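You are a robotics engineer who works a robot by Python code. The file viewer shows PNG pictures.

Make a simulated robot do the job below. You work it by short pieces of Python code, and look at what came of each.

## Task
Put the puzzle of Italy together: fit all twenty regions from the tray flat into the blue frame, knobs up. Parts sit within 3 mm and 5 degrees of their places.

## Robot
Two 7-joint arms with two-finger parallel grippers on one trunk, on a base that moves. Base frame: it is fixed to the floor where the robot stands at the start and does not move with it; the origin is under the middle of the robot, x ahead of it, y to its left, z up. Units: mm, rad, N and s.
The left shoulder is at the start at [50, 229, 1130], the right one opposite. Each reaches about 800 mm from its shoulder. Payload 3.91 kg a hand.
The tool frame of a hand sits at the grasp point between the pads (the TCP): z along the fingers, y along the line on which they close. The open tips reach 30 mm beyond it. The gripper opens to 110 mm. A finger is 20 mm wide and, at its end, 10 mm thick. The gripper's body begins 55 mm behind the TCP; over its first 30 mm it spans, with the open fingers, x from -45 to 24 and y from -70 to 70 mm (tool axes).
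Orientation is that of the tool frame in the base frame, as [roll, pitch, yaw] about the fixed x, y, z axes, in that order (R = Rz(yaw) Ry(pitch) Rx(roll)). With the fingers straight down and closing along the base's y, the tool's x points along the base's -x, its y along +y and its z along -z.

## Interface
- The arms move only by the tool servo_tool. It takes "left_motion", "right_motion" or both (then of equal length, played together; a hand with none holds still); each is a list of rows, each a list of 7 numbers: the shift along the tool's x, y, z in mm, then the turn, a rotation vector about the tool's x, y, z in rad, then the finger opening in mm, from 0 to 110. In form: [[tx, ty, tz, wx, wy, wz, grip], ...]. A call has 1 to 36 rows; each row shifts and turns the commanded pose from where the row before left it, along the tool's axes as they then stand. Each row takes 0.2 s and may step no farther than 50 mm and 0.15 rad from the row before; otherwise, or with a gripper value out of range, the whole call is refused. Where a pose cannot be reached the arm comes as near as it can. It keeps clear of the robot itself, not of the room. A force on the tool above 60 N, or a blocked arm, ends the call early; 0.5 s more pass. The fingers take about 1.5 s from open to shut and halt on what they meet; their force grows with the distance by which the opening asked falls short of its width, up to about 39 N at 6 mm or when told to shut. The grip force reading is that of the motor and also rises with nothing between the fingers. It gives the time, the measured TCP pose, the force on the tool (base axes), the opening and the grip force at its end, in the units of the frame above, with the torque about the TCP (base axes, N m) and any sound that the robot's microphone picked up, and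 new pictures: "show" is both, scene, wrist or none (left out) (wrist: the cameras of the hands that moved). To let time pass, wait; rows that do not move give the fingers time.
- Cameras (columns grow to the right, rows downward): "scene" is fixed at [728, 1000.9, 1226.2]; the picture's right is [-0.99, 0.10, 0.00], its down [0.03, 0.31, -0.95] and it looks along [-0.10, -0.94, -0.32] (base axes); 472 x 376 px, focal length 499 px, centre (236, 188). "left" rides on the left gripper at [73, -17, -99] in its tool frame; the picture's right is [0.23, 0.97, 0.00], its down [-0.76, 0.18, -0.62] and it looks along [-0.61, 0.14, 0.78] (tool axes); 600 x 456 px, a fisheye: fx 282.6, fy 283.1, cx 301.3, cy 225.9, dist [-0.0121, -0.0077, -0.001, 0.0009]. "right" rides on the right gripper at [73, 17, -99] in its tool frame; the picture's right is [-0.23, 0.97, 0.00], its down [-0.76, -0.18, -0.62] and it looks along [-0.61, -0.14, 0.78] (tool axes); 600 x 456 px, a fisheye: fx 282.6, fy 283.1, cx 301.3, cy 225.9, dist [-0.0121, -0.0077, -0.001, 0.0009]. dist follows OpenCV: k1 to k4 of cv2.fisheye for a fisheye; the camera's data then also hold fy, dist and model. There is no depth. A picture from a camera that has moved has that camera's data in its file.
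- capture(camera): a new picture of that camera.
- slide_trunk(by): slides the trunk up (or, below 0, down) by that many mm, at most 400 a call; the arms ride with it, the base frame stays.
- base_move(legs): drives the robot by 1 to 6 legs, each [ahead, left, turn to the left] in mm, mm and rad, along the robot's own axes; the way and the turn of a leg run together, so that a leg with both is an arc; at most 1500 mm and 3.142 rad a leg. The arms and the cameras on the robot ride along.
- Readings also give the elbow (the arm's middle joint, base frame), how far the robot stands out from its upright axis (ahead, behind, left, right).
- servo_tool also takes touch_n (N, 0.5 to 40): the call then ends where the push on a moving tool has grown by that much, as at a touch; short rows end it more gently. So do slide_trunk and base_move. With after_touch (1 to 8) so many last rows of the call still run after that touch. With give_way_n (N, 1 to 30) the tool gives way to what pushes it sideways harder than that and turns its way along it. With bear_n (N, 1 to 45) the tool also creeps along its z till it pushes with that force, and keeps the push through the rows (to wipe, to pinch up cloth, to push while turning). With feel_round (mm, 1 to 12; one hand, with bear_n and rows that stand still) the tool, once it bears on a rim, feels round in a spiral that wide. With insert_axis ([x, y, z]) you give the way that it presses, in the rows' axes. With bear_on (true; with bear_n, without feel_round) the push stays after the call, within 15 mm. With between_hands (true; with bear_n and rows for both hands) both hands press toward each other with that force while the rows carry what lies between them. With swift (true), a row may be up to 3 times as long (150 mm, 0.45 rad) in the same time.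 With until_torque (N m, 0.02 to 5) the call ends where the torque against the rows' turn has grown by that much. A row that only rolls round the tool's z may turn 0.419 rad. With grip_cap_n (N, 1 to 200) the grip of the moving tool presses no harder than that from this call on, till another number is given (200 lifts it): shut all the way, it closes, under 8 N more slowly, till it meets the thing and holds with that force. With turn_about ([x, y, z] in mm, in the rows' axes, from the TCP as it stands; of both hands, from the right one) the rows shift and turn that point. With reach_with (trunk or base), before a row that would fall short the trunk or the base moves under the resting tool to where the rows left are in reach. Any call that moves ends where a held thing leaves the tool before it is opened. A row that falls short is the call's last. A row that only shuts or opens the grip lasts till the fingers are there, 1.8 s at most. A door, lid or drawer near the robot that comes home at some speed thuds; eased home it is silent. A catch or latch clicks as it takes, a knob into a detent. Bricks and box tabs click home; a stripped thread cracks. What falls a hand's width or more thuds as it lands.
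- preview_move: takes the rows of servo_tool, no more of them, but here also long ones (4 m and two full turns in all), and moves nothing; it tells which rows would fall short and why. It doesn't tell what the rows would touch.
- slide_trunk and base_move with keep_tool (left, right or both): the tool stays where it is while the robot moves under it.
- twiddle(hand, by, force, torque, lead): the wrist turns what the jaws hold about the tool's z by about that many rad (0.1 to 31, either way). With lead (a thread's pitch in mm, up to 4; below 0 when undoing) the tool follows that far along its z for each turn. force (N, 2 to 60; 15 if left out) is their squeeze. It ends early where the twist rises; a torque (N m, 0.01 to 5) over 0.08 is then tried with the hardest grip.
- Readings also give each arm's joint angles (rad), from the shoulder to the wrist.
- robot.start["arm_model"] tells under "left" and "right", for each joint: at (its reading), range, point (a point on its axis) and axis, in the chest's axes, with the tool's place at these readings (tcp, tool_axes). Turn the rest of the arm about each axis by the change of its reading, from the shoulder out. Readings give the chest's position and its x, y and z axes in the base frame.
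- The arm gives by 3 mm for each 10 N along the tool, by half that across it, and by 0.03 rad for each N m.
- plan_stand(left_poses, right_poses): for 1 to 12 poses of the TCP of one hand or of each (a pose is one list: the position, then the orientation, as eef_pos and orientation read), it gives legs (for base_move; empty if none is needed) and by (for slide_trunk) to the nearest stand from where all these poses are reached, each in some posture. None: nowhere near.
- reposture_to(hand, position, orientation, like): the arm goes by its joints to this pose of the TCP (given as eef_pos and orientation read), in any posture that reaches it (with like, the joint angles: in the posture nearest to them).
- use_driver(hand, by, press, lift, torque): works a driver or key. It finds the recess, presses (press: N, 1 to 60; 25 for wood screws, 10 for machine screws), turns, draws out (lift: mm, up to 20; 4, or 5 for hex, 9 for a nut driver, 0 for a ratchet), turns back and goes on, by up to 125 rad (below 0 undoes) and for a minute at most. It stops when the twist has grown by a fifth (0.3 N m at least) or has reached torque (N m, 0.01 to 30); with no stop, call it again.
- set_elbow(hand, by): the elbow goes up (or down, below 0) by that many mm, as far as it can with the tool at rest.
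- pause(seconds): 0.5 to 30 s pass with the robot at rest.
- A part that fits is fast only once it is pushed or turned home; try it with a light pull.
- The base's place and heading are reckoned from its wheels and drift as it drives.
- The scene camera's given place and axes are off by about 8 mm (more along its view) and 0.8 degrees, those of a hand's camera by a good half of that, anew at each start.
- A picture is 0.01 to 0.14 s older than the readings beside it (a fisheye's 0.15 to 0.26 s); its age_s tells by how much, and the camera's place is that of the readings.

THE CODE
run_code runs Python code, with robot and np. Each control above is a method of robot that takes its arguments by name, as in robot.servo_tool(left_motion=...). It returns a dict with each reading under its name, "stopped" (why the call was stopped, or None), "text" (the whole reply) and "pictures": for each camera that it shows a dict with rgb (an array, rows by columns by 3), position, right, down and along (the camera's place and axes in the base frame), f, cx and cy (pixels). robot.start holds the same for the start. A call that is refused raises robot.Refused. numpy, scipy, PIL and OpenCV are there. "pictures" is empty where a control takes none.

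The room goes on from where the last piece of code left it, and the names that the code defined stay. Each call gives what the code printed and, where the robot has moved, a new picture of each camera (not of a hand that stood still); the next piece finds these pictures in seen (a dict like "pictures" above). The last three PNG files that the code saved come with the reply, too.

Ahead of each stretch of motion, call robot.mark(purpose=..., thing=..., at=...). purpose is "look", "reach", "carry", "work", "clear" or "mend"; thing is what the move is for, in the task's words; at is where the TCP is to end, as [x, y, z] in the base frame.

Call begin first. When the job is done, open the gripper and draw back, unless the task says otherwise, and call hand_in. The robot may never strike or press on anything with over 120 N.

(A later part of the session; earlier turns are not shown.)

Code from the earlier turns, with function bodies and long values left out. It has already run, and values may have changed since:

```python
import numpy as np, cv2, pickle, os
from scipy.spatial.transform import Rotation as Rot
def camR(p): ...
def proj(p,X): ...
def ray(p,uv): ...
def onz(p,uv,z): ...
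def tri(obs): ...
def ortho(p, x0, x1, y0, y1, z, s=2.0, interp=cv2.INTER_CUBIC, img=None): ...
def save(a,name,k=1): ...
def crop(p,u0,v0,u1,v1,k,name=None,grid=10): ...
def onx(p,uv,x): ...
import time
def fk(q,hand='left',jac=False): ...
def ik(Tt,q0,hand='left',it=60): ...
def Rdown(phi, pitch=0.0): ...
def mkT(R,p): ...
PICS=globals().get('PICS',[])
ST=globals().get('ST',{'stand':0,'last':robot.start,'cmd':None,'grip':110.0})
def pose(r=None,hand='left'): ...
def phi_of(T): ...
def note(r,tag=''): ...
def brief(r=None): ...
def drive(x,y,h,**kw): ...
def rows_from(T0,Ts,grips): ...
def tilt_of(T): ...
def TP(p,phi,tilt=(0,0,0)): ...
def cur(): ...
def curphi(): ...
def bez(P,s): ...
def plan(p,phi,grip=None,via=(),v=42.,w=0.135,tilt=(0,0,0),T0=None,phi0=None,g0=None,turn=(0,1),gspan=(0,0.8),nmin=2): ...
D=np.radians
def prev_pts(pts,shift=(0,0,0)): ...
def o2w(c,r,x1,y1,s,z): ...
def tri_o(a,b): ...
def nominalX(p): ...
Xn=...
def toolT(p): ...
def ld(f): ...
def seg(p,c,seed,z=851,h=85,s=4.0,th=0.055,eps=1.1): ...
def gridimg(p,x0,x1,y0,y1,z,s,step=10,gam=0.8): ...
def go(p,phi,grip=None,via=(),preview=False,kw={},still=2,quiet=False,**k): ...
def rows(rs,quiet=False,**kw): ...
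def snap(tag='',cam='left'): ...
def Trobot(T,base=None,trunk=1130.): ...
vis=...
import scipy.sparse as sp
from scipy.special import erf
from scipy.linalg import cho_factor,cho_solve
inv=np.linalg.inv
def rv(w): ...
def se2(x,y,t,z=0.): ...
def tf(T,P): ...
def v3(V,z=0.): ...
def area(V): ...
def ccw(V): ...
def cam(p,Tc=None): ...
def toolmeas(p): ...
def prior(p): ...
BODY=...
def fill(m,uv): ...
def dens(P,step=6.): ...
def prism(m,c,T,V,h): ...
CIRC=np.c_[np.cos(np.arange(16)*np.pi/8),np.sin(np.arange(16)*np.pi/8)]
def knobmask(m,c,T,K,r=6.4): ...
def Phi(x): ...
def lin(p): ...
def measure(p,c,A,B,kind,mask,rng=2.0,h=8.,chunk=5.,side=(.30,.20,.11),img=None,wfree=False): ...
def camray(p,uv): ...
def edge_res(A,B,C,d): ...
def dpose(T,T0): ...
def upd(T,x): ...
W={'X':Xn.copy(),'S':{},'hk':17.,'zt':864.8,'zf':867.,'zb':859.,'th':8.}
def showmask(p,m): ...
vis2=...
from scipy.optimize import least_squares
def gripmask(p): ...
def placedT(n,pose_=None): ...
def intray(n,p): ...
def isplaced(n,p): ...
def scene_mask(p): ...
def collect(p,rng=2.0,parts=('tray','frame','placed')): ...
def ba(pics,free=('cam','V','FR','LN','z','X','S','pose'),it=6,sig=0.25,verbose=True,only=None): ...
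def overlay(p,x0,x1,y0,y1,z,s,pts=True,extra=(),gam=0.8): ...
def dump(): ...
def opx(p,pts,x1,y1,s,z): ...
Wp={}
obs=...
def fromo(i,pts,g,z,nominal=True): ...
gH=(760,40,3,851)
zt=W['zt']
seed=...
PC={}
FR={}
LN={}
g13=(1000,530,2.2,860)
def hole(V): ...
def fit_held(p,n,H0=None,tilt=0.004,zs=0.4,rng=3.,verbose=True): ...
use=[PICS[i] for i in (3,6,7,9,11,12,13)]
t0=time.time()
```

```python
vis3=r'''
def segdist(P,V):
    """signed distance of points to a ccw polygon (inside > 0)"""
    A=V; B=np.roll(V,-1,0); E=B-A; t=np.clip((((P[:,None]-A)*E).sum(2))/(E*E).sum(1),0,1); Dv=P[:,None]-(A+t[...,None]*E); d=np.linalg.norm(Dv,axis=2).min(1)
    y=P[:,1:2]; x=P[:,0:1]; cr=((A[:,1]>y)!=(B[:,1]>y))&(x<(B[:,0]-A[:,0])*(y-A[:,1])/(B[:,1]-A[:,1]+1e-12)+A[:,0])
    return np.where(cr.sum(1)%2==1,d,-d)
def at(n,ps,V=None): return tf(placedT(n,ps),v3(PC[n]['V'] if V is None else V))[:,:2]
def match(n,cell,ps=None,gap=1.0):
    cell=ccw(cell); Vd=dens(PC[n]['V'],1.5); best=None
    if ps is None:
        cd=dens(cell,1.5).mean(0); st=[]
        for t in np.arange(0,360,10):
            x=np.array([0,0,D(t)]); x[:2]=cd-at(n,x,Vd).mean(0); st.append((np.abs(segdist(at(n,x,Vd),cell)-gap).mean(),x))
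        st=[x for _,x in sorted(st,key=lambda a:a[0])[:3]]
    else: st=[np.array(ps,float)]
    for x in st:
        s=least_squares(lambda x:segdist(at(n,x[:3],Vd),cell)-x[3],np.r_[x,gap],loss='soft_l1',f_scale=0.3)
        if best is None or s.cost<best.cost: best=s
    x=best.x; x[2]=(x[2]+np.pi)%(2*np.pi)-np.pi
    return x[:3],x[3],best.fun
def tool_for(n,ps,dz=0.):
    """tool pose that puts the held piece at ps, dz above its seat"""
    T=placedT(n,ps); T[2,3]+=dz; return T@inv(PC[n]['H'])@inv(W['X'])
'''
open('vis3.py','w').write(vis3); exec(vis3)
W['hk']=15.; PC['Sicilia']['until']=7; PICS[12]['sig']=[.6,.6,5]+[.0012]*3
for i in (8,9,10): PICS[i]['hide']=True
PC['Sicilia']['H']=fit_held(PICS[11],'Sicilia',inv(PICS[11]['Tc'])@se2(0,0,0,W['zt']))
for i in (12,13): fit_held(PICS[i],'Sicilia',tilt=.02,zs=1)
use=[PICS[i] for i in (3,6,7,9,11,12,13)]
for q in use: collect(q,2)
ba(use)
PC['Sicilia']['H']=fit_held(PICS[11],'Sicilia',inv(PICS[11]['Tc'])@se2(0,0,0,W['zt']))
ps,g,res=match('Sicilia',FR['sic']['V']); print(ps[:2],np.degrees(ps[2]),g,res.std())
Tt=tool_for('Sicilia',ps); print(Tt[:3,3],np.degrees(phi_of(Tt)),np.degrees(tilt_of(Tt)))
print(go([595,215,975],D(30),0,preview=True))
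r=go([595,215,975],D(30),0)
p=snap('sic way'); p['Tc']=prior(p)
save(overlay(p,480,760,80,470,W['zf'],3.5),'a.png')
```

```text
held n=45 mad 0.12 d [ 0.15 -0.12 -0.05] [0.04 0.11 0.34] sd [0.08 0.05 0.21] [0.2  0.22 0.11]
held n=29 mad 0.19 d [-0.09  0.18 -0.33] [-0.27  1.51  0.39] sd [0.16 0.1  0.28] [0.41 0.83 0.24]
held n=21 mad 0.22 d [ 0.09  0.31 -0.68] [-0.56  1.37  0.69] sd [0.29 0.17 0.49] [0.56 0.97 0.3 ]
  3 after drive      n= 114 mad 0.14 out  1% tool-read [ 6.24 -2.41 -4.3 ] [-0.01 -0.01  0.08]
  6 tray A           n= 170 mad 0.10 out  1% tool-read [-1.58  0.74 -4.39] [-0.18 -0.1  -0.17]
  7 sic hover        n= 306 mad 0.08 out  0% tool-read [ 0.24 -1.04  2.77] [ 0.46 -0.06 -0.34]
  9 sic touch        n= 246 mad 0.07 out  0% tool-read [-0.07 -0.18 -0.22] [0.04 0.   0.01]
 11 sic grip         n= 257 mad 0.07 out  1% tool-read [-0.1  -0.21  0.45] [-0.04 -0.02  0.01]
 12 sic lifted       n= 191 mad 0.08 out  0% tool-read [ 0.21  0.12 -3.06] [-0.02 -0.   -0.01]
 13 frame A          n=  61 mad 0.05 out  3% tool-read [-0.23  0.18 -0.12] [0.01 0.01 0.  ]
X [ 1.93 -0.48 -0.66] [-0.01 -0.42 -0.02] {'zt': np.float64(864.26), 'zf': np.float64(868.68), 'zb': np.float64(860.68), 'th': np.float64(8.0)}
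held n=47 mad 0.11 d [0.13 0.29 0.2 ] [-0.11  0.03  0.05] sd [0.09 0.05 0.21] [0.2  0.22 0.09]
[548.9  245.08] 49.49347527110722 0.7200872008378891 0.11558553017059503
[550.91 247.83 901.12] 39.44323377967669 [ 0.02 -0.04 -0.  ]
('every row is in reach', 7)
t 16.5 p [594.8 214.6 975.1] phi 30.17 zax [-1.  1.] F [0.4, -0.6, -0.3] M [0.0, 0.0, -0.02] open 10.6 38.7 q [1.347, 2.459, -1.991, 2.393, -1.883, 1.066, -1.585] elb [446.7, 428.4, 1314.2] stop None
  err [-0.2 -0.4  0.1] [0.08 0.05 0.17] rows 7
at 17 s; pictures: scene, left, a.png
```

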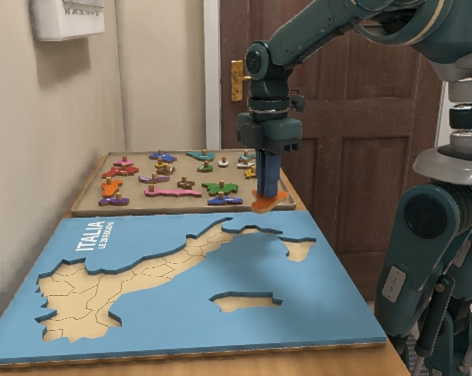

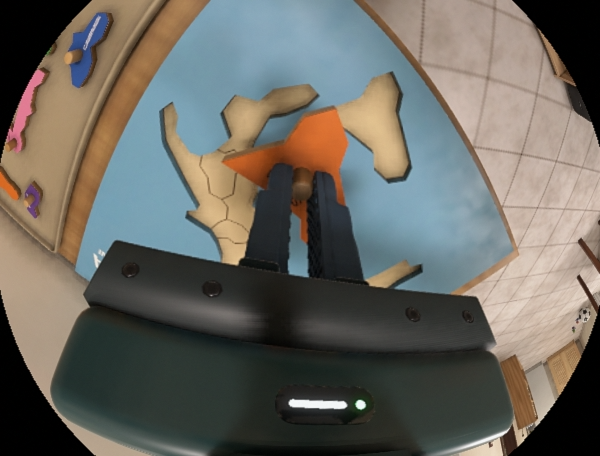

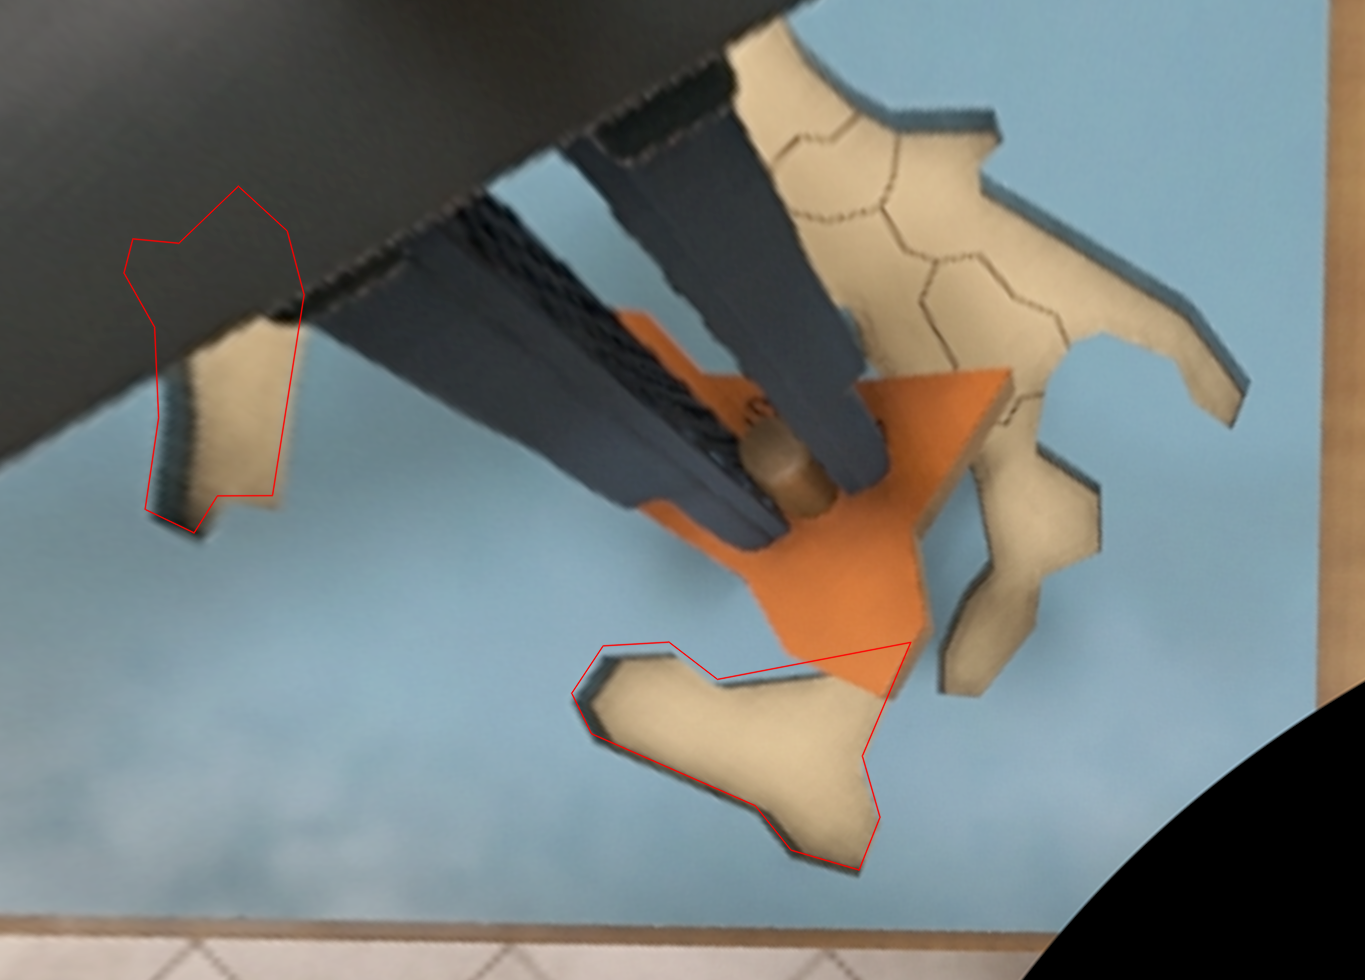

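```python
vis=open('vis.py').read()
vis=vis.replace("""Bw=Bs*wt[...,None]; lam=np.diag([1e-4,0.35,1e-3]); pri""","""l1=0.25 if (w_<1.5 or wfree) else 0.03; Bw=Bs*wt[...,None]; lam=np.diag([1e-4,l1,1e-3]); pri""")
vis=vis.replace("""e=((((Bs@co-y)**2).sum(2)*wt).sum(1)+0.35*((co[:,1]-pri[1])**2).sum(1))/wt.sum(1)""","""e0=(((Bs@co-y)**2).sum(2)*wt).sum(1)/wt.sum(1); e=e0+l1*((co[:,1]-pri[1])**2).sum(1)/wt.sum(1)""")
vis=vis.replace("best=(e,con_,co)","best=(e,con_,co,e0/(con_**2+1e-4))").replace("e,con_,co=best;","e,con_,co,e0=best;").replace("if con<0.05 or np.sqrt(e[j])>0.13: continue","if con<0.05 or np.sqrt(e0[j])>0.15: continue")
open('vis.py','w').write(vis); exec(vis); exec(vis2); exec(vis3)
p=PICS[14]
def ofit(p,pts,g,X,z):
    uv=opx(cam(p),pts,*g); T0=p['Tc'].copy(); f=lambda x:np.r_[(proj(cam(p,upd(T0,x)),v3(X,z))-uv).ravel(),x[3:]/0.003]
    s=least_squares(f,np.zeros(6)); p['Tc']=upd(T0,s.x); print(s.x[:3],np.degrees(s.x[3:]),s.fun.round(1)); return uv
g14=(760,470,3.5,W['zf']); c_old=cam(p,p['Tc'].copy())
south=[(782,20),(825,75),(888,108),(994,110),(1002,140),(982,160),(982,176),(1190,298),(1250,381),(1231,428),(1192,403),(1175,358),(1101,331),(1070,345),(1046,375),(1038,441),(1101,483),(1102,551),(1043,578),(1035,628),(980,697),(939,693),(940,655),(962,595),(987,563),(982,500),(960,430),(800,300),(650,100)]
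uvs=opx(c_old,south,*g14)
def nearest(V,c,r,g): P=np.array([g[0]-r/g[2],g[1]-c/g[2]]); return V[np.linalg.norm(V-P,axis=1).argmin()]
pts=[(603,656),(573,701),(592,740),(790,857),(859,877),(677,653),(203,543),(277,506)]
X=[nearest(FR['sic' if a[0]>400 else 'sar']['V'],*a,g14) for a in pts]
ofit(p,pts,g14,np.array(X),W['zf'])
FR['south']=dict(V=hole(onz(cam(p),uvs,W['zf'])[:,:2]))
c13=cam(PICS[13]); 
rim=onz(c13,opx(PICS[13],[(27,1103),(760,1115),(966,950),(981,140),(46,475)],1000,530,2.2,860),W['zf'])[:,:2]
def isect(a,b,c,d):
    t=np.linalg.solve(np.c_[b-a,c-d],c-a); return a+(b-a)*t[0]
se=isect(rim[0],rim[1],rim[2],rim[3]); u=(rim[3]-rim[2])/np.linalg.norm(rim[3]-rim[2])
FR['rim']=dict(V=ccw([rim[0],se,se+u*470,rim[0]+u*470]),outer=True); print(FR['rim']['V'])
use=[PICS[i] for i in (3,6,7,9,11,12,13,14)]
for rng in (4,3,2):
    for q in use: collect(q,rng,parts=('tray','frame') if q['id']>=12 else ('tray',))
    ba(use,verbose=rng==2)
save(overlay(PICS[14],480,760,80,470,W['zf'],3.5),'a.png'); save(overlay(PICS[13],480,900,60,530,W['zf'],2.8),'b.png')
for i in (11,12,13,14): fit_held(PICS[i],'Sicilia',tilt=.02,zs=1)
```

```text
[ 2.38 -0.66  2.25] [-0.01 -0.01  0.03] [-0.7 -0.3 -0.1 -0.4  0.1 -0.8 -0.3 -0.4  0.   0.1  0.9  1.7  0.2  0.2 -0.2 -0.2 -0.  -0.1  0.2]
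[[501.77 506.63]
 [495.31  93.08]
 [965.23  84.2 ]
 [971.69 497.75]]
  3 after drive      n= 113 mad 0.15 out  0% tool-read [ 5.67 -1.64 -2.01] [0.02 0.05 0.17]
  6 tray A           n= 178 mad 0.11 out  1% tool-read [-0.02  0.95 -3.24] [-0.07  0.03 -0.16]
  7 sic hover        n= 311 mad 0.09 out  1% tool-read [0.77 0.01 2.86] [ 0.53 -0.1  -0.32]
  9 sic touch        n= 266 mad 0.08 out  0% tool-read [ 0.36  1.05 -0.63] [ 0.05 -0.05  0.03]
 11 sic grip         n= 265 mad 0.08 out  0% tool-read [0.34 1.01 0.06] [-0.02 -0.06  0.03]
 12 sic lifted       n= 317 mad 0.09 out  5% tool-read [ 1.04  1.09 -2.16] [0.03 0.03 0.01]
 13 frame A          n= 225 mad 0.09 out  1% tool-read [-0.35 -1.72 -0.04] [-0.05  0.03  0.05]
 14 sic way          n= 294 mad 0.07 out  0% tool-read [ 0.71 -1.68  0.72] [-0.04 -0.02 -0.11]
X [ 2.19 -1.45 -2.27] [-0.06 -0.29  0.14] {'zt': np.float64(864.19), 'zf': np.float64(865.79), 'zb': np.float64(857.79), 'th': np.float64(8.0)}
held n=48 mad 0.16 d [-0.02 -0.3  -0.87] [-0.46  1.16  0.21] sd [0.15 0.06 0.26] [0.38 0.77 0.11]
held n=47 mad 0.28 d [ 0.01 -0.12 -1.16] [-0.32  1.63  0.51] sd [0.16 0.06 0.27] [0.39 0.78 0.13]
held n=43 mad 0.31 d [ 0.11 -0.26 -1.31] [-1.36  0.9  -0.14] sd [0.17 0.07 0.27] [0.45 0.82 0.17]
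held n=47 mad 0.27 d [-0.16 -0.25 -0.99] [-0.26  2.41  0.54] sd [0.17 0.06 0.28] [0.39 0.77 0.14]
at 17 s; pictures: a.png, b.png
```

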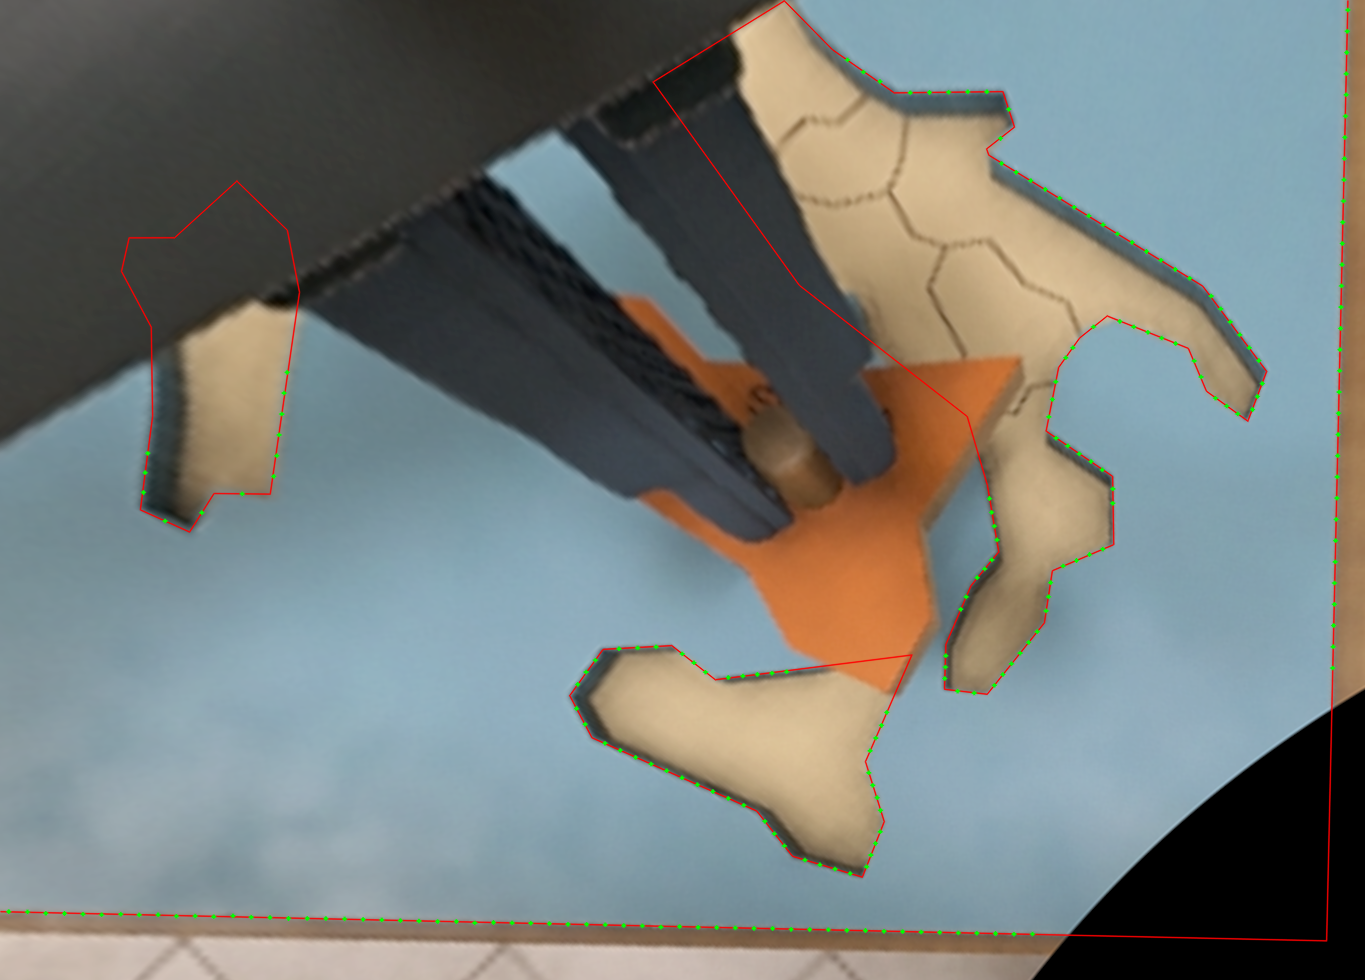

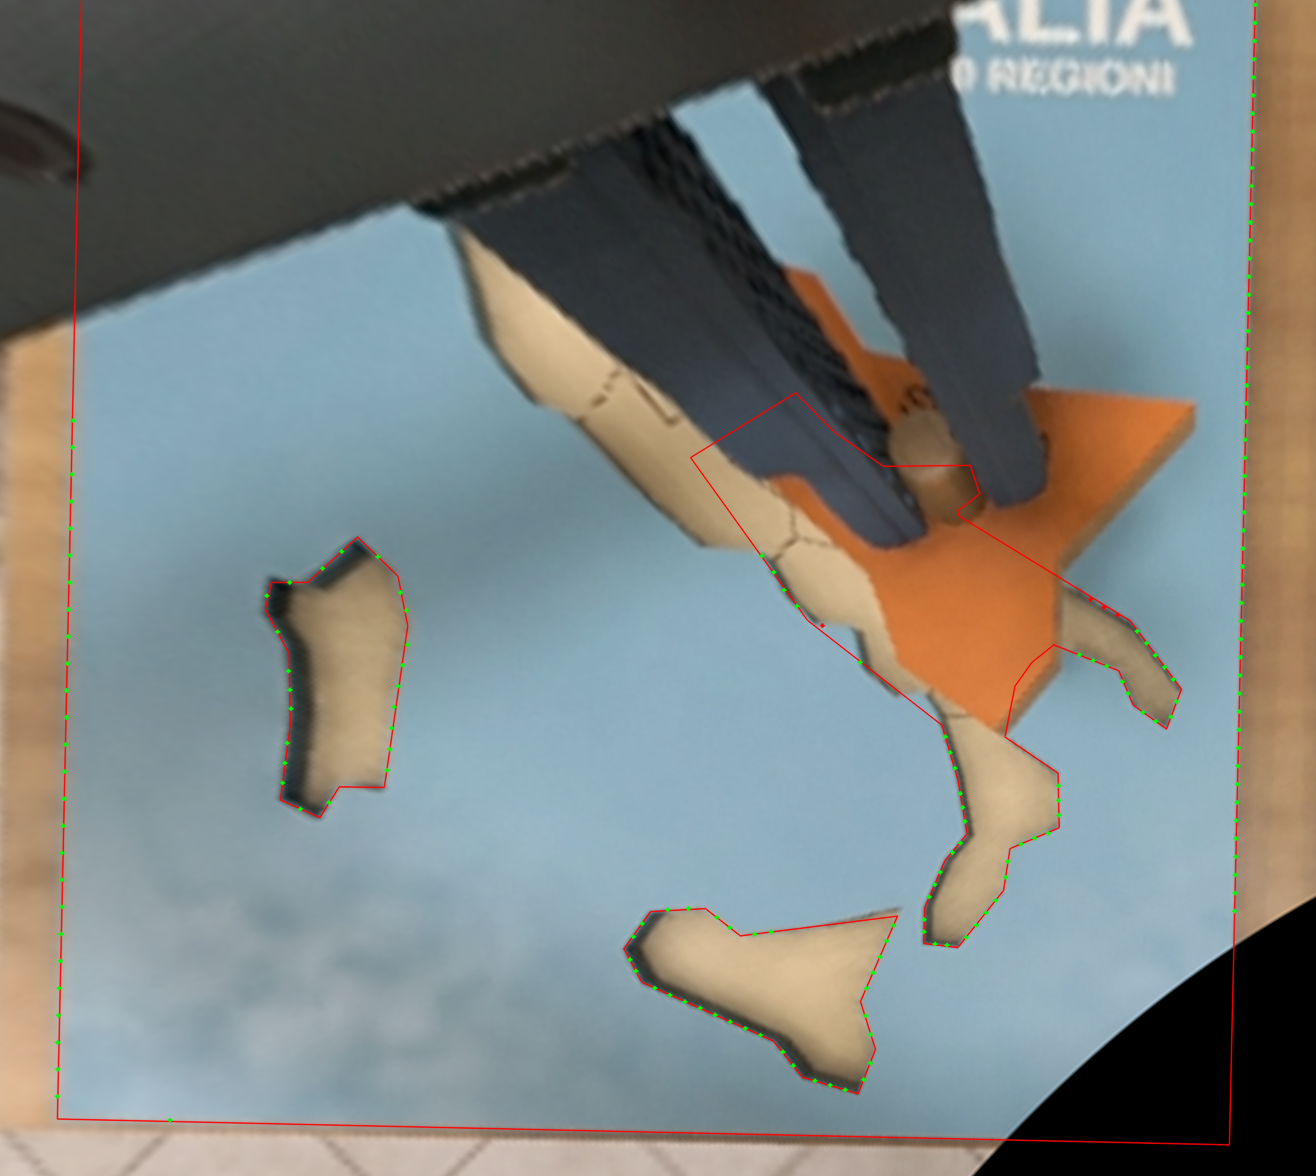

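```python
def heldview(p,n,H=None,s=7,h=60):
    d=PC[n]; H=d['H'] if H is None else H; c=cam(p,inv(H)); K=d['K']; x0,y0=d['V'].min(0)-8; x1,y1=d['V'].max(0)+8
    a=np.clip(255*(ortho(c,x0,x1,y0,y1,0,s)/255.)**.75,0,255).astype(np.uint8).copy(); px=lambda P:np.round(np.c_[(y1-P[:,1])*s,(x1-P[:,0])*s]*8).astype(np.int32)
    cv2.polylines(a,[px(d['V'])],True,(255,255,255),1,cv2.LINE_AA,3)
    if 'hobs' in p:
        ob,r=p['hobs']
        for q,e in zip(px(onz(c,ob[:,2:4],0)),r): cv2.circle(a,tuple(int(v) for v in q),16,(0,255,0) if abs(e)<.4 else (255,0,0),-1,cv2.LINE_AA,3)
    return a
def hcat(L):
    h=max(a.shape[0] for a in L); return np.hstack([np.pad(a,((0,h-a.shape[0]),(0,4),(0,0))) for a in L])
def vcat(L):
    w=max(a.shape[1] for a in L); return np.vstack([np.pad(a,((0,4),(0,w-a.shape[1]),(0,0))) for a in L])
H14=fit_held(PICS[14],'Sicilia'); H11=fit_held(PICS[11],'Sicilia')
V=PC['Sicilia']['V']; x0,y0=V.min(0)-8; x1,y1=V.max(0)+8
save(hcat([heldview(PICS[14],'Sicilia',H14,6),heldview(PICS[11],'Sicilia',H11,6),overlay(PICS[7],x0,x1,y0,y1,W['zt'],6)]),'a.png')
save(hcat([overlay(PICS[i],500,590,195,315,W['zf'],6) for i in (13,14)]),'b.png')
```

```text
held n=48 mad 0.43 d [ 0.19 -0.13 -1.05] [0.01 0.1  0.35] sd [0.09 0.05 0.21] [0.2  0.22 0.1 ]
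held n=48 mad 0.16 d [ 0.06 -0.3  -0.62] [-0.05  0.08  0.16] sd [0.09 0.05 0.2 ] [0.2  0.22 0.09]
at 17 s; pictures: a.png, b.png
```

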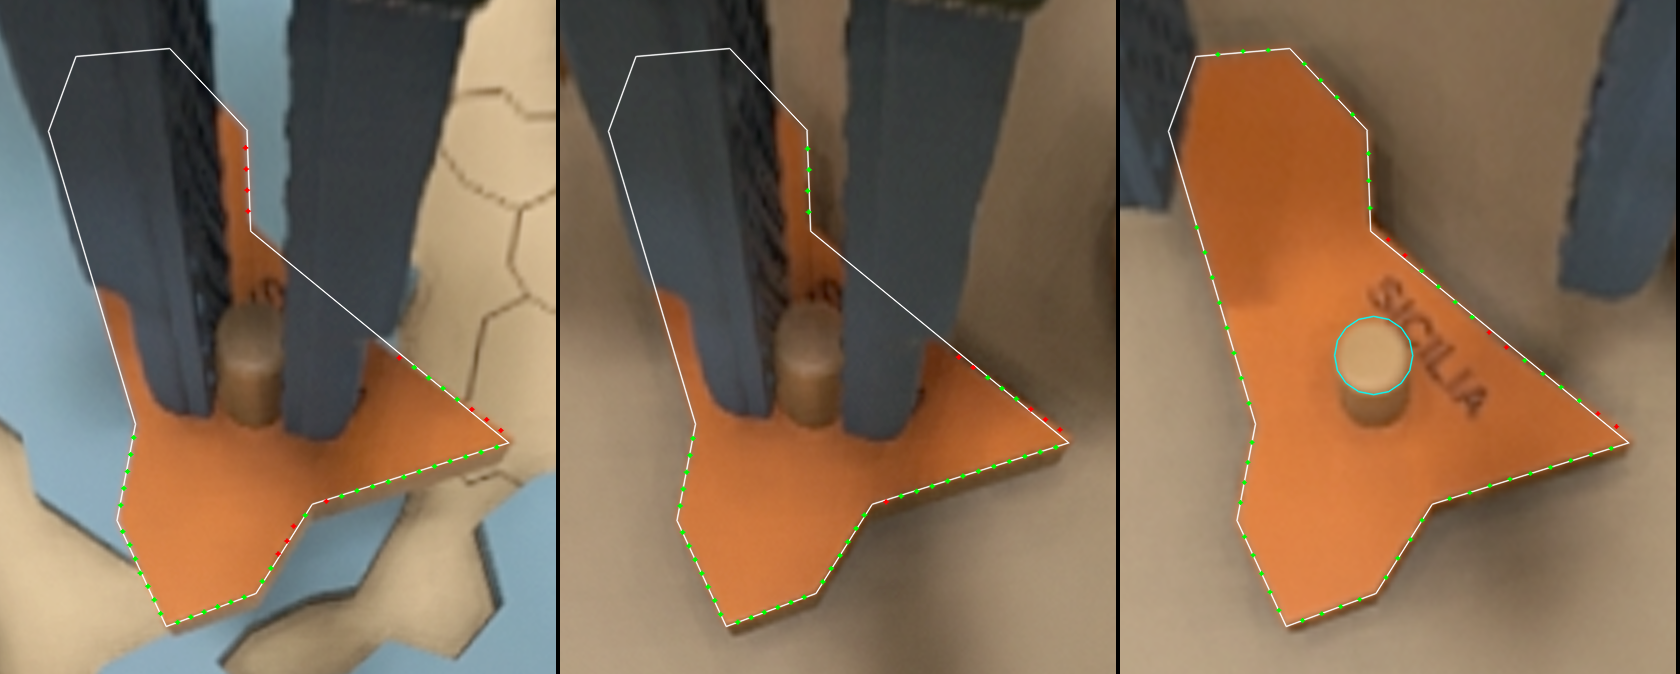

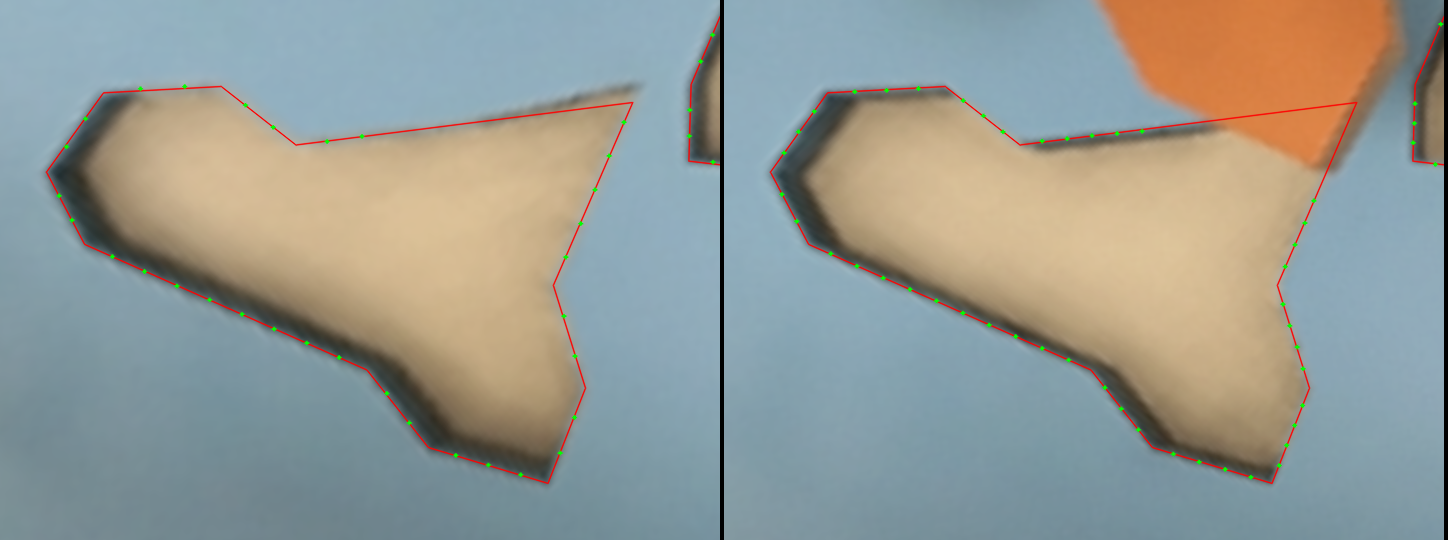

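```python
vis4=r'''
def edge_offsets(pics):
    """per edge: positions along it and offsets (mm) of the measured points"""
    E={}
    for p in pics:
        c=cam(p); g={}
        for o in p['obs']: g.setdefault((o[0],o[1]),[]).append(o)
        for (kd,k),L in g.items():
            T=[se2(0,0,0,W['zt']),se2(0,0,0,W['zf']),se2(0,0,0,W['zb']),None][kd] if kd<3 else placedT(k)
            P=tf(inv(T),onz(c,[o[4:6] for o in L],T[2,3]))[:,:2]; V=PC[k]['V'] if kd in (0,3) else FR[k]['V'] if kd==1 else LN['V']
            for o,x in zip(L,P):
                a,b=V[o[2]],V[o[3]]; Ln=np.linalg.norm(b-a); u=(b-a)/Ln
                E.setdefault(('P' if kd in (0,3) else 'F' if kd==1 else 'L',k,o[2],o[3]),[]).append(((x-a)@u,(x-a)@[-u[1],u[0]],o[6]*o[8]/0.2,Ln))
    return {k:np.array(v) for k,v in E.items()}
def split(pics,gain=25,dmin=0.22,names=None):
    todo=[]
    for k,e in edge_offsets(pics).items():
        t,o,w,L=e.T; L=L[0]
        if len(t)<6 or L<7 or k[1]=='rim' or (names and k[1] not in names): continue
        def fit(Bm):
            ww=w.copy()
            for _ in range(4):
                co=np.linalg.lstsq(Bm*ww[:,None],o*ww,rcond=None)[0]; r=(Bm@co-o)*w; ww=w/np.sqrt(1+(r/2)**2)
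            return (4*np.log1p((r/2)**2)).sum(),co
        c0,_=fit(np.c_[np.ones(len(t)),t]); best=None
        for s in np.arange(2.5,L-2.4,0.5):
            if (t<s).sum()<2 or (t>s).sum()<2: continue
            c1,co=fit(np.c_[np.ones(len(t)),t,np.where(t<s,t/s,(L-t)/(L-s))])
            if best is None or c1<best[0]: best=(c1,s,co)
        if best and c0-best[0]>gain and dmin<abs(best[2][2])<4: todo.append((k,best[1],best[2],c0-best[0]))
    for k,s,co,g in sorted(todo,key=lambda a:-a[0][2]):
        d=PC[k[1]] if k[0]=='P' else FR[k[1]] if k[0]=='F' else LN; V=d['V']; a,b=V[k[2]],V[k[3] if k[0]=='L' else (k[2]+1)%len(V)]
        u=(b-a)/np.linalg.norm(b-a); x=a+u*s+np.array([-u[1],u[0]])*(co[0]+co[1]*s+co[2])
        if k[0]=='L':
            d['V']=np.vstack([V,x]); j=len(V); d['E'].remove((k[2],k[3])); d['E']+=[(k[2],j),(j,k[3])]
        else: d['V']=np.insert(V,k[2]+1,x,0)
        print('split',k,'dev %.2f gain %.0f'%(co[2],g))
    return len(todo)
def heldview(p,n,H=None,s=7):
    d=PC[n]; H=d['H'] if H is None else H; c=cam(p,inv(H)); x0,y0=d['V'].min(0)-8; x1,y1=d['V'].max(0)+8
    a=np.clip(255*(ortho(c,x0,x1,y0,y1,0,s)/255.)**.75,0,255).astype(np.uint8).copy(); px=lambda P:np.round(np.c_[(y1-P[:,1])*s,(x1-P[:,0])*s]*8).astype(np.int32)
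    cv2.polylines(a,[px(d['V'])],True,(255,255,255),1,cv2.LINE_AA,3)
    if 'hobs' in p:
        ob,r=p['hobs']
        for q,e in zip(px(onz(c,ob[:,2:4],0)),r): cv2.circle(a,tuple(int(v) for v in q),16,(0,255,0) if abs(e)<.4 else (255,0,0),-1,cv2.LINE_AA,3)
    return a
def hcat(L):
    h=max(a.shape[0] for a in L); return np.hstack([np.pad(a,((0,h-a.shape[0]),(0,4),(0,0))) for a in L])
def vcat(L):
    w=max(a.shape[1] for a in L); return np.vstack([np.pad(a,((0,4),(0,w-a.shape[1]),(0,0))) for a in L])
'''
open('vis4.py','w').write(vis4); exec(vis4)
V=FR['sic']['V']; i=np.linalg.norm(V-[573,209.5],axis=1).argmin(); V[i]=[575.7,208.2]
j=np.linalg.norm(V-[565.8,265.6],axis=1).argmin(); k=max(i,j) if abs(i-j)==1 else len(V)
FR['sic']['V']=np.insert(V,k,[569.2,236],0)
for q in use: q['sig']=q.get('sig',[.9]*3+[.0012]*3)
def refit(use,rngs=(2,),**k):
    for a,rng in enumerate(rngs):
        for q in use: collect(q,rng,parts=q.get('parts',('tray','frame','placed')))
        out=ba(use,verbose=a==len(rngs)-1 and k.get('verbose',True),**{x:y for x,y in k.items() if x!='verbose'})
    return out
for i in (3,6,7,9,11): PICS[i]['parts']=('tray',)
refit(use,(2,),verbose=False); split(use,gain=15); refit(use,(2,2),verbose=False)
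import copy
for gam,sg in ((1,.75),(1,.6),(1,.9),(1.5,.75),(2.2,.75)):
    W['gam']=gam;W['sg']=sg; refit(use,(2,),verbose=False); r=np.concatenate([q['res'] for q in use]); print(gam,sg,len(r),'mad %.3f'%(1.48*np.median(np.abs(r))),'p90 %.3f'%np.percentile(np.abs(r),90),match('Sicilia',FR['sic']['V'],ps)[1].round(3))
    for i in (11,14): fit_held(PICS[i],'Sicilia',tilt=.02,zs=2)
# a raw profile across the held piece's edge
print(PICS[14]['rgb'][140,340:354]); print(PICS[11]['rgb'][140,340:354])
```

```text
split ('P', 'Lazio', 11, 12) dev -1.81 gain 18
split ('P', 'Toscana', 11, 12) dev -1.89 gain 17
split ('P', 'Sicilia', 10, 0) dev 1.70 gain 74
split ('P', 'Calabria', 2, 3) dev 1.40 gain 31
split ('P', 'Umbria', 1, 2) dev 0.92 gain 60
1 0.75 1960 mad 0.082 p90 0.201 0.688
held n=48 mad 0.10 d [ 0.37 -0.44 -1.44] [-0.21 -0.09  0.12] sd [0.13 0.05 0.25] [0.38 0.73 0.11]
held n=44 mad 0.14 d [ 0.74 -0.37 -2.14] [-0.93 -1.13 -0.27] sd [0.14 0.07 0.26] [0.44 0.78 0.17]
1 0.6 1924 mad 0.077 p90 0.181 0.702
held n=48 mad 0.12 d [ 0.36 -0.47 -1.41] [-0.16 -0.05  0.12] sd [0.13 0.05 0.25] [0.38 0.73 0.11]
held n=40 mad 0.13 d [ 0.65 -0.45 -1.99] [-0.76 -0.71 -0.24] sd [0.16 0.07 0.29] [0.48 0.82 0.2 ]
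1 0.9 1981 mad 0.085 p90 0.210 0.639
held n=48 mad 0.09 d [ 0.5  -0.46 -1.64] [-0.22 -0.05  0.12] sd [0.13 0.05 0.25] [0.38 0.73 0.11]
held n=45 mad 0.15 d [ 0.89 -0.33 -2.36] [-0.81 -1.16 -0.16] sd [0.14 0.07 0.26] [0.44 0.78 0.17]
1.5 0.75 1970 mad 0.079 p90 0.195 0.769
held n=48 mad 0.11 d [ 0.47 -0.48 -1.46] [-0.1  -0.15  0.11] sd [0.13 0.05 0.26] [0.39 0.73 0.11]
held n=47 mad 0.24 d [ 0.62 -0.29 -1.68] [-0.28 -0.95  0.11] sd [0.14 0.06 0.27] [0.42 0.78 0.13]
2.2 0.75 1958 mad 0.081 p90 0.216 0.956
held n=48 mad 0.10 d [ 0.42 -0.48 -1.25] [-0.07 -0.18  0.11] sd [0.13 0.05 0.26] [0.39 0.75 0.12]
held n=48 mad 0.15 d [ 0.35 -0.38 -0.86] [-0.41 -0.96 -0.07] sd [0.13 0.06 0.26] [0.41 0.78 0.12]
[[204 104  47]
 [206 106  48]
 [205 104  46]
 [205 104  45]
 [205 105  45]
 [203 107  52]
 [192 112  71]
 [179 132 112]
 [150 142 141]
 [130 149 161]
 [119 151 167]
 [118 151 169]
 [118 152 170]
 [119 153 170]]
[[194  96  41]
 [193  94  39]
 [194  95  40]
 [195  96  41]
 [194  95  40]
 [193  96  42]
 [188  99  50]
 [166  96  55]
 [145  97  65]
 [135 103  77]
 [132 106  83]
 [131 107  84]
 [129 106  82]
 [133 110  85]]
at 17 s; pictures: none, as the robot has not moved
```

```python
vis=open('vis.py').read()
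vis=vis.replace("        y=pr[k]\n","        y=np.maximum(pr[k],0); fs=max(y.max(),1e-3)**(1/W['gam']-1)*0.6; y=y*fs\n").replace("np.array(side)**W.get('gam',1.0),y[-1]","np.array(side)**W['gam']*fs,y[-1]")
open('vis.py','w').write(vis); exec(vis); exec(vis2); exec(vis3); exec(vis4)
W['gam']=2.2
for sg in (.65,.85,.75):
    W['sg']=sg; refit(use,(2,),verbose=sg==.75); r=np.concatenate([q['res'] for q in use]); print(sg,len(r),'mad %.3f'%(1.48*np.median(np.abs(r))),'p90 %.3f'%np.percentile(np.abs(r),90))
PC['Sicilia']['H']=fit_held(PICS[11],'Sicilia',inv(PICS[11]['Tc'])@se2(0,0,0,W['zt']))
for i in (12,13,14): fit_held(PICS[i],'Sicilia',tilt=.02,zs=1)
ps,g,res=match('Sicilia',FR['sic']['V'],ps); print(ps[:2],np.degrees(ps[2]),g,res.std())
Tt=tool_for('Sicilia',ps); print(Tt[:3,3],np.degrees(phi_of(Tt)),np.degrees(tilt_of(Tt)))
off=PICS[14]['pres'][:3]; tgt=Tt[:3,3]-off+[0,0,22]
r=go(tgt,phi_of(Tt),0,via=[[tgt[0],tgt[1],945]],v=30)
p=snap('sic hover'); p['Tc']=prior(p); p['Tc'][:3,3]+=off; p['sig']=[.9]*3+[.0012]*3
collect(p,4); ba([p],free=('cam',),verbose=False); use.append(p); refit(use,(2,))
save(overlay(p,480,700,120,400,W['zf'],4.5),'a.png')
```

```text
0.65 1944 mad 0.080 p90 0.204
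0.85 1970 mad 0.083 p90 0.221
  3 after drive      n= 115 mad 0.18 out  0% tool-read [ 4.16 -1.14 -0.88] [0.01 0.01 0.11]
  6 tray A           n= 174 mad 0.12 out  1% tool-read [-0.86  1.79 -1.77] [-0.29 -0.04 -0.16]
  7 sic hover        n= 308 mad 0.07 out  0% tool-read [ 0.43 -0.27  3.68] [ 0.46 -0.06 -0.32]
  9 sic touch        n= 270 mad 0.06 out  0% tool-read [0.   0.58 0.04] [ 0.05 -0.01  0.02]
 11 sic grip         n= 270 mad 0.06 out  0% tool-read [-0.01  0.55  0.75] [-0.02 -0.02  0.02]
 12 sic lifted       n= 308 mad 0.10 out  1% tool-read [ 0.71  1.15 -1.05] [-0.07  0.07 -0.01]
 13 frame A          n= 230 mad 0.10 out  0% tool-read [-0.42 -2.02 -0.68] [ 0.04 -0.02  0.06]
 14 sic way          n= 294 mad 0.07 out  0% tool-read [ 1.09 -2.06  0.04] [ 0.03 -0.01 -0.09]
X [ 2.43 -0.61 -1.95] [ 0.03 -0.36  0.13] {'zt': np.float64(864.21), 'zf': np.float64(865.52), 'zb': np.float64(857.52), 'th': np.float64(8.0)}
0.75 1969 mad 0.081 p90 0.212
held n=47 mad 0.10 d [0.03 0.27 0.41] [-0.11 -0.04  0.01] sd [0.08 0.05 0.19] [0.2  0.22 0.09]
held n=48 mad 0.20 d [-0.04  0.1   0.19] [-0.12 -0.53  0.02] sd [0.13 0.06 0.26] [0.41 0.74 0.12]
held n=46 mad 0.24 d [-0.12  0.14  0.34] [-0.43 -0.74 -0.11] sd [0.14 0.06 0.25] [0.42 0.74 0.12]
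held n=49 mad 0.16 d [-0.06  0.13  0.4 ] [-0.45 -1.09 -0.2 ] sd [0.13 0.06 0.25] [0.4  0.74 0.12]
[547.61 243.76] 49.1788653970429 0.936493456340759 0.22016271406298243
[549.18 247.18 898.09] 39.1862064378618 [-0.02  0.02  0.  ]
t 18.0 p [548.9 248.4 919.8] phi 39.05 zax [ 0. -0.] F [0.6, 0.5, 0.0] M [0.0, 0.02, -0.03] open 10.6 38.9 q [1.194, 2.398, -2.283, 2.36, -2.176, 0.717, -1.271] elb [465.7, 415.7, 1343.8] stop None
  err [ 0.81 -0.84 -0.25] [-0.03 -0.02 -0.13] rows 7
  3 after drive      n= 115 mad 0.17 out  0% tool-read [ 4.36 -1.17 -0.86] [0.   0.03 0.12]
  6 tray A           n= 175 mad 0.13 out  1% tool-read [-0.6   1.87 -1.8 ] [-0.29 -0.03 -0.15]
  7 sic hover        n= 308 mad 0.07 out  0% tool-read [ 0.58 -0.08  3.61] [ 0.45 -0.06 -0.31]
  9 sic touch        n= 269 mad 0.06 out  0% tool-read [ 0.15  0.78 -0.03] [ 0.04 -0.01  0.03]
 11 sic grip         n= 268 mad 0.06 out  0% tool-read [0.13 0.75 0.68] [-0.03 -0.02  0.03]
 12 sic lifted       n= 309 mad 0.11 out  1% tool-read [ 0.84  1.3  -1.08] [-0.08  0.06  0.  ]
 13 frame A          n= 230 mad 0.11 out  0% tool-read [-0.42 -1.6  -0.75] [ 0.01 -0.04  0.07]
 14 sic way          n= 293 mad 0.09 out  0% tool-read [ 1.11 -1.67 -0.08] [ 0.01 -0.01 -0.09]
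 15 sic hover        n= 239 mad 0.09 out  0% tool-read [ 0.35 -1.75  0.36] [ 0.05  0.07 -0.03]
X [ 2.55 -0.89 -2.06] [ 0.01 -0.35  0.13] {'zt': np.float64(864.2), 'zf': np.float64(865.57), 'zb': np.float64(857.57), 'th': np.float64(8.0)}
at 18 s; pictures: scene, left, a.png
```

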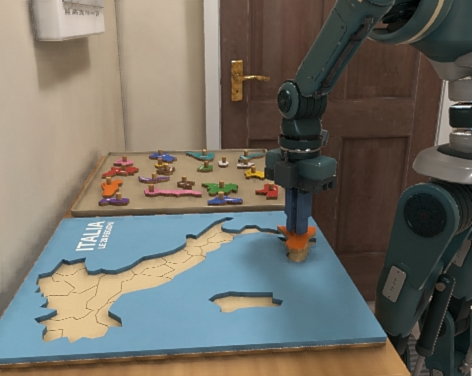

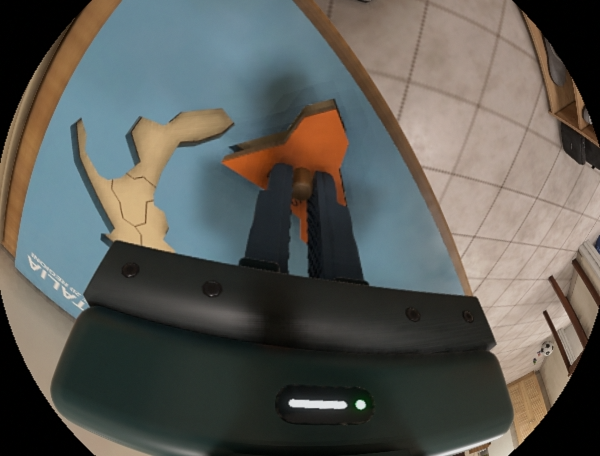

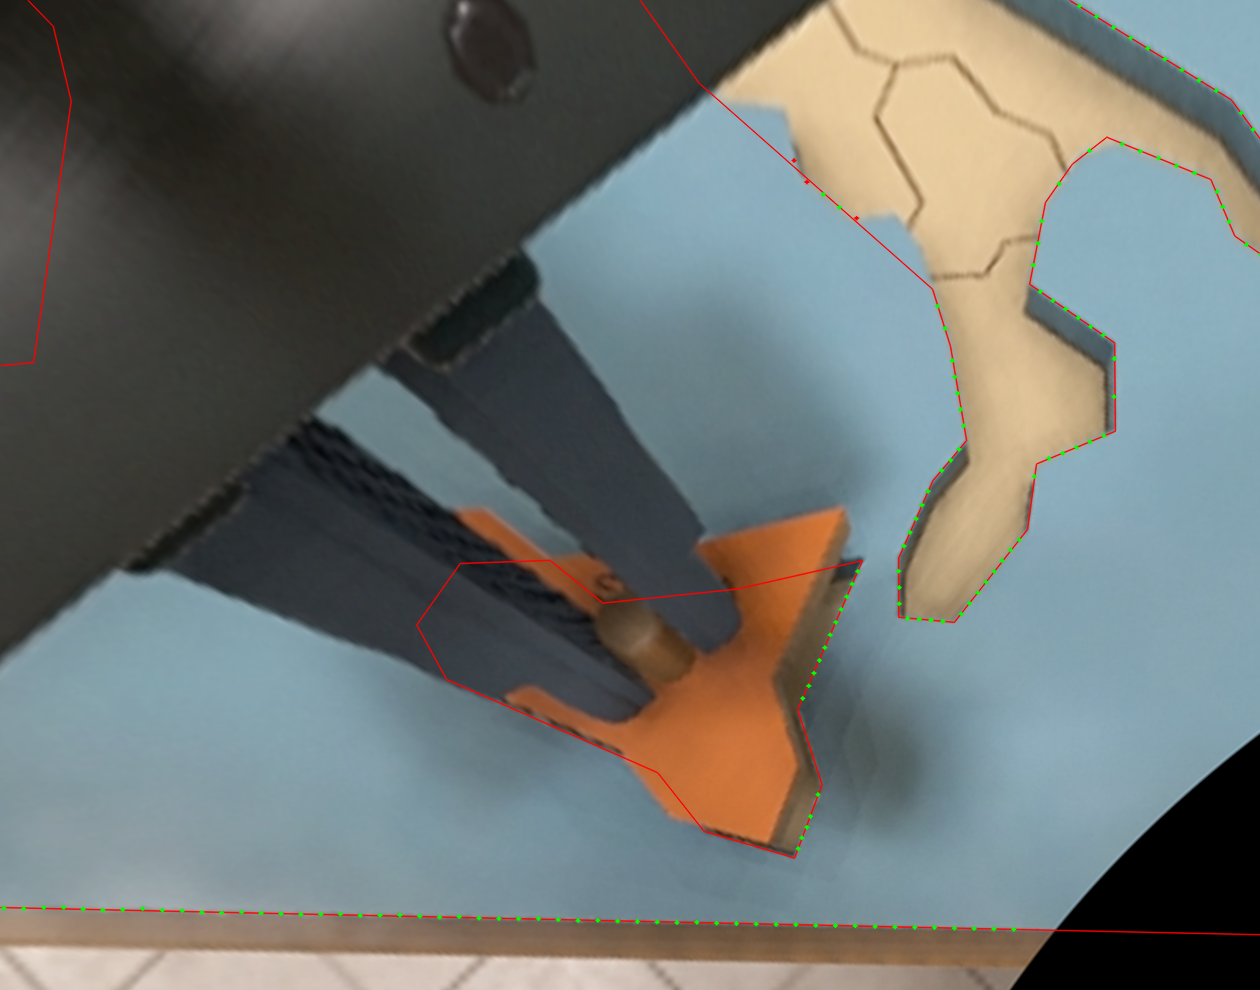

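```python
def offset(p,n,ps,H=None,show=True):
    """where the held piece is against its place: dx,dy (to add), dtheta, height over its seat"""
    Tp=p['Tc']@(PC[n]['H'] if H is None else H); K=v3(PC[n]['K0']); k=tf(Tp,K)[0]; th=np.arctan2(Tp[1,0],Tp[0,0]); dt=(ps[2]-th+np.pi)%(2*np.pi)-np.pi
    e=np.array([ps[0]-k[0],ps[1]-k[1],dt,k[2]-W['zb']-W['th']])
    if show: print('to add: dx %.2f dy %.2f dth %.2f deg, height %.2f'%(e[0],e[1],np.degrees(dt),e[3]),'tilt',np.degrees(Tp[:2,2]).round(2))
    return e
n='Sicilia'
PC[n]['H']=fit_held(PICS[11],n,inv(PICS[11]['Tc'])@se2(0,0,0,W['zt']))
ps,g,res=match(n,FR['sic']['V'],ps); print(ps[:2],np.degrees(ps[2]),g,res.std())
e=offset(p,n,ps); H2=fit_held(p,n); e2=offset(p,n,ps,H2); H3=fit_held(p,n,tilt=.02,zs=1); offset(p,n,ps,H3)
e=(e+e2)/2
T=cur(); r=go(T[:3,3]+[e[0],e[1],-(e[3]-11)],curphi()+e[2],0,v=8)
p=snap('sic low'); p['Tc']=prior(p); p['Tc'][:3,3]+=PICS[15]['pres'][:3]; p['sig']=[.9]*3+[.0012]*3
collect(p,3); ba([p],free=('cam',),verbose=False); collect(p,2); ba([p],free=('cam',))
e=offset(p,n,ps); H2=fit_held(p,n); e2=offset(p,n,ps,H2)
crop(p,200,80,380,260,5,'a.png')
```

```text
held n=49 mad 0.10 d [0.02 0.28 0.44] [-0.09 -0.05  0.03] sd [0.08 0.05 0.19] [0.2  0.22 0.09]
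[547.6 243.8] 49.163696945961064 0.9380863580260005 0.21967876673633924
to add: dx -0.50 dy 1.25 dth 0.08 deg, height 21.91 tilt [ 0.05 -0.13]
held n=49 mad 0.16 d [ 0.08 -0.05  0.01] [-0.05 -0.07 -0.14] sd [0.08 0.05 0.19] [0.2  0.22 0.09]
to add: dx -0.59 dy 1.22 dth 0.22 deg, height 21.93 tilt [-0.03 -0.16]
held n=49 mad 0.13 d [ 0.19 -0.02 -0.09] [-0.14 -0.72 -0.2 ] sd [0.13 0.05 0.25] [0.39 0.72 0.12]
to add: dx -0.63 dy 1.12 dth 0.28 deg, height 21.83 tilt [-0.53 -0.59]
t 19.3 p [548.3 249.2 909.7] phi 39.51 zax [ 0. -2.] F [-0.9, -0.2, -0.5] M [0.02, 0.0, -0.01] open 10.6 39.4 q [1.155, 2.328, -2.32, 2.334, -2.248, 0.648, -1.168] elb [483.9, 409.9, 1344.7] stop None
  err [ 0.75 -1.28  0.57] [-0.11 -0.01  0.18] rows 5
 16 sic low          n= 201 mad 0.11 out  0% tool-read [-0.07 -1.69  0.38] [0.06 0.02 0.01]
to add: dx 0.40 dy -0.25 dth -0.37 deg, height 11.18 tilt [-0.01 -0.03]
held n=49 mad 0.13 d [ 0.06  0.05 -0.03] [-0.01 -0.05  0.04] sd [0.08 0.04 0.19] [0.2  0.22 0.09]
to add: dx 0.40 dy -0.32 dth -0.41 deg, height 11.15 tilt [-0.05 -0.07]
at 19 s; pictures: scene, left, a.png
```

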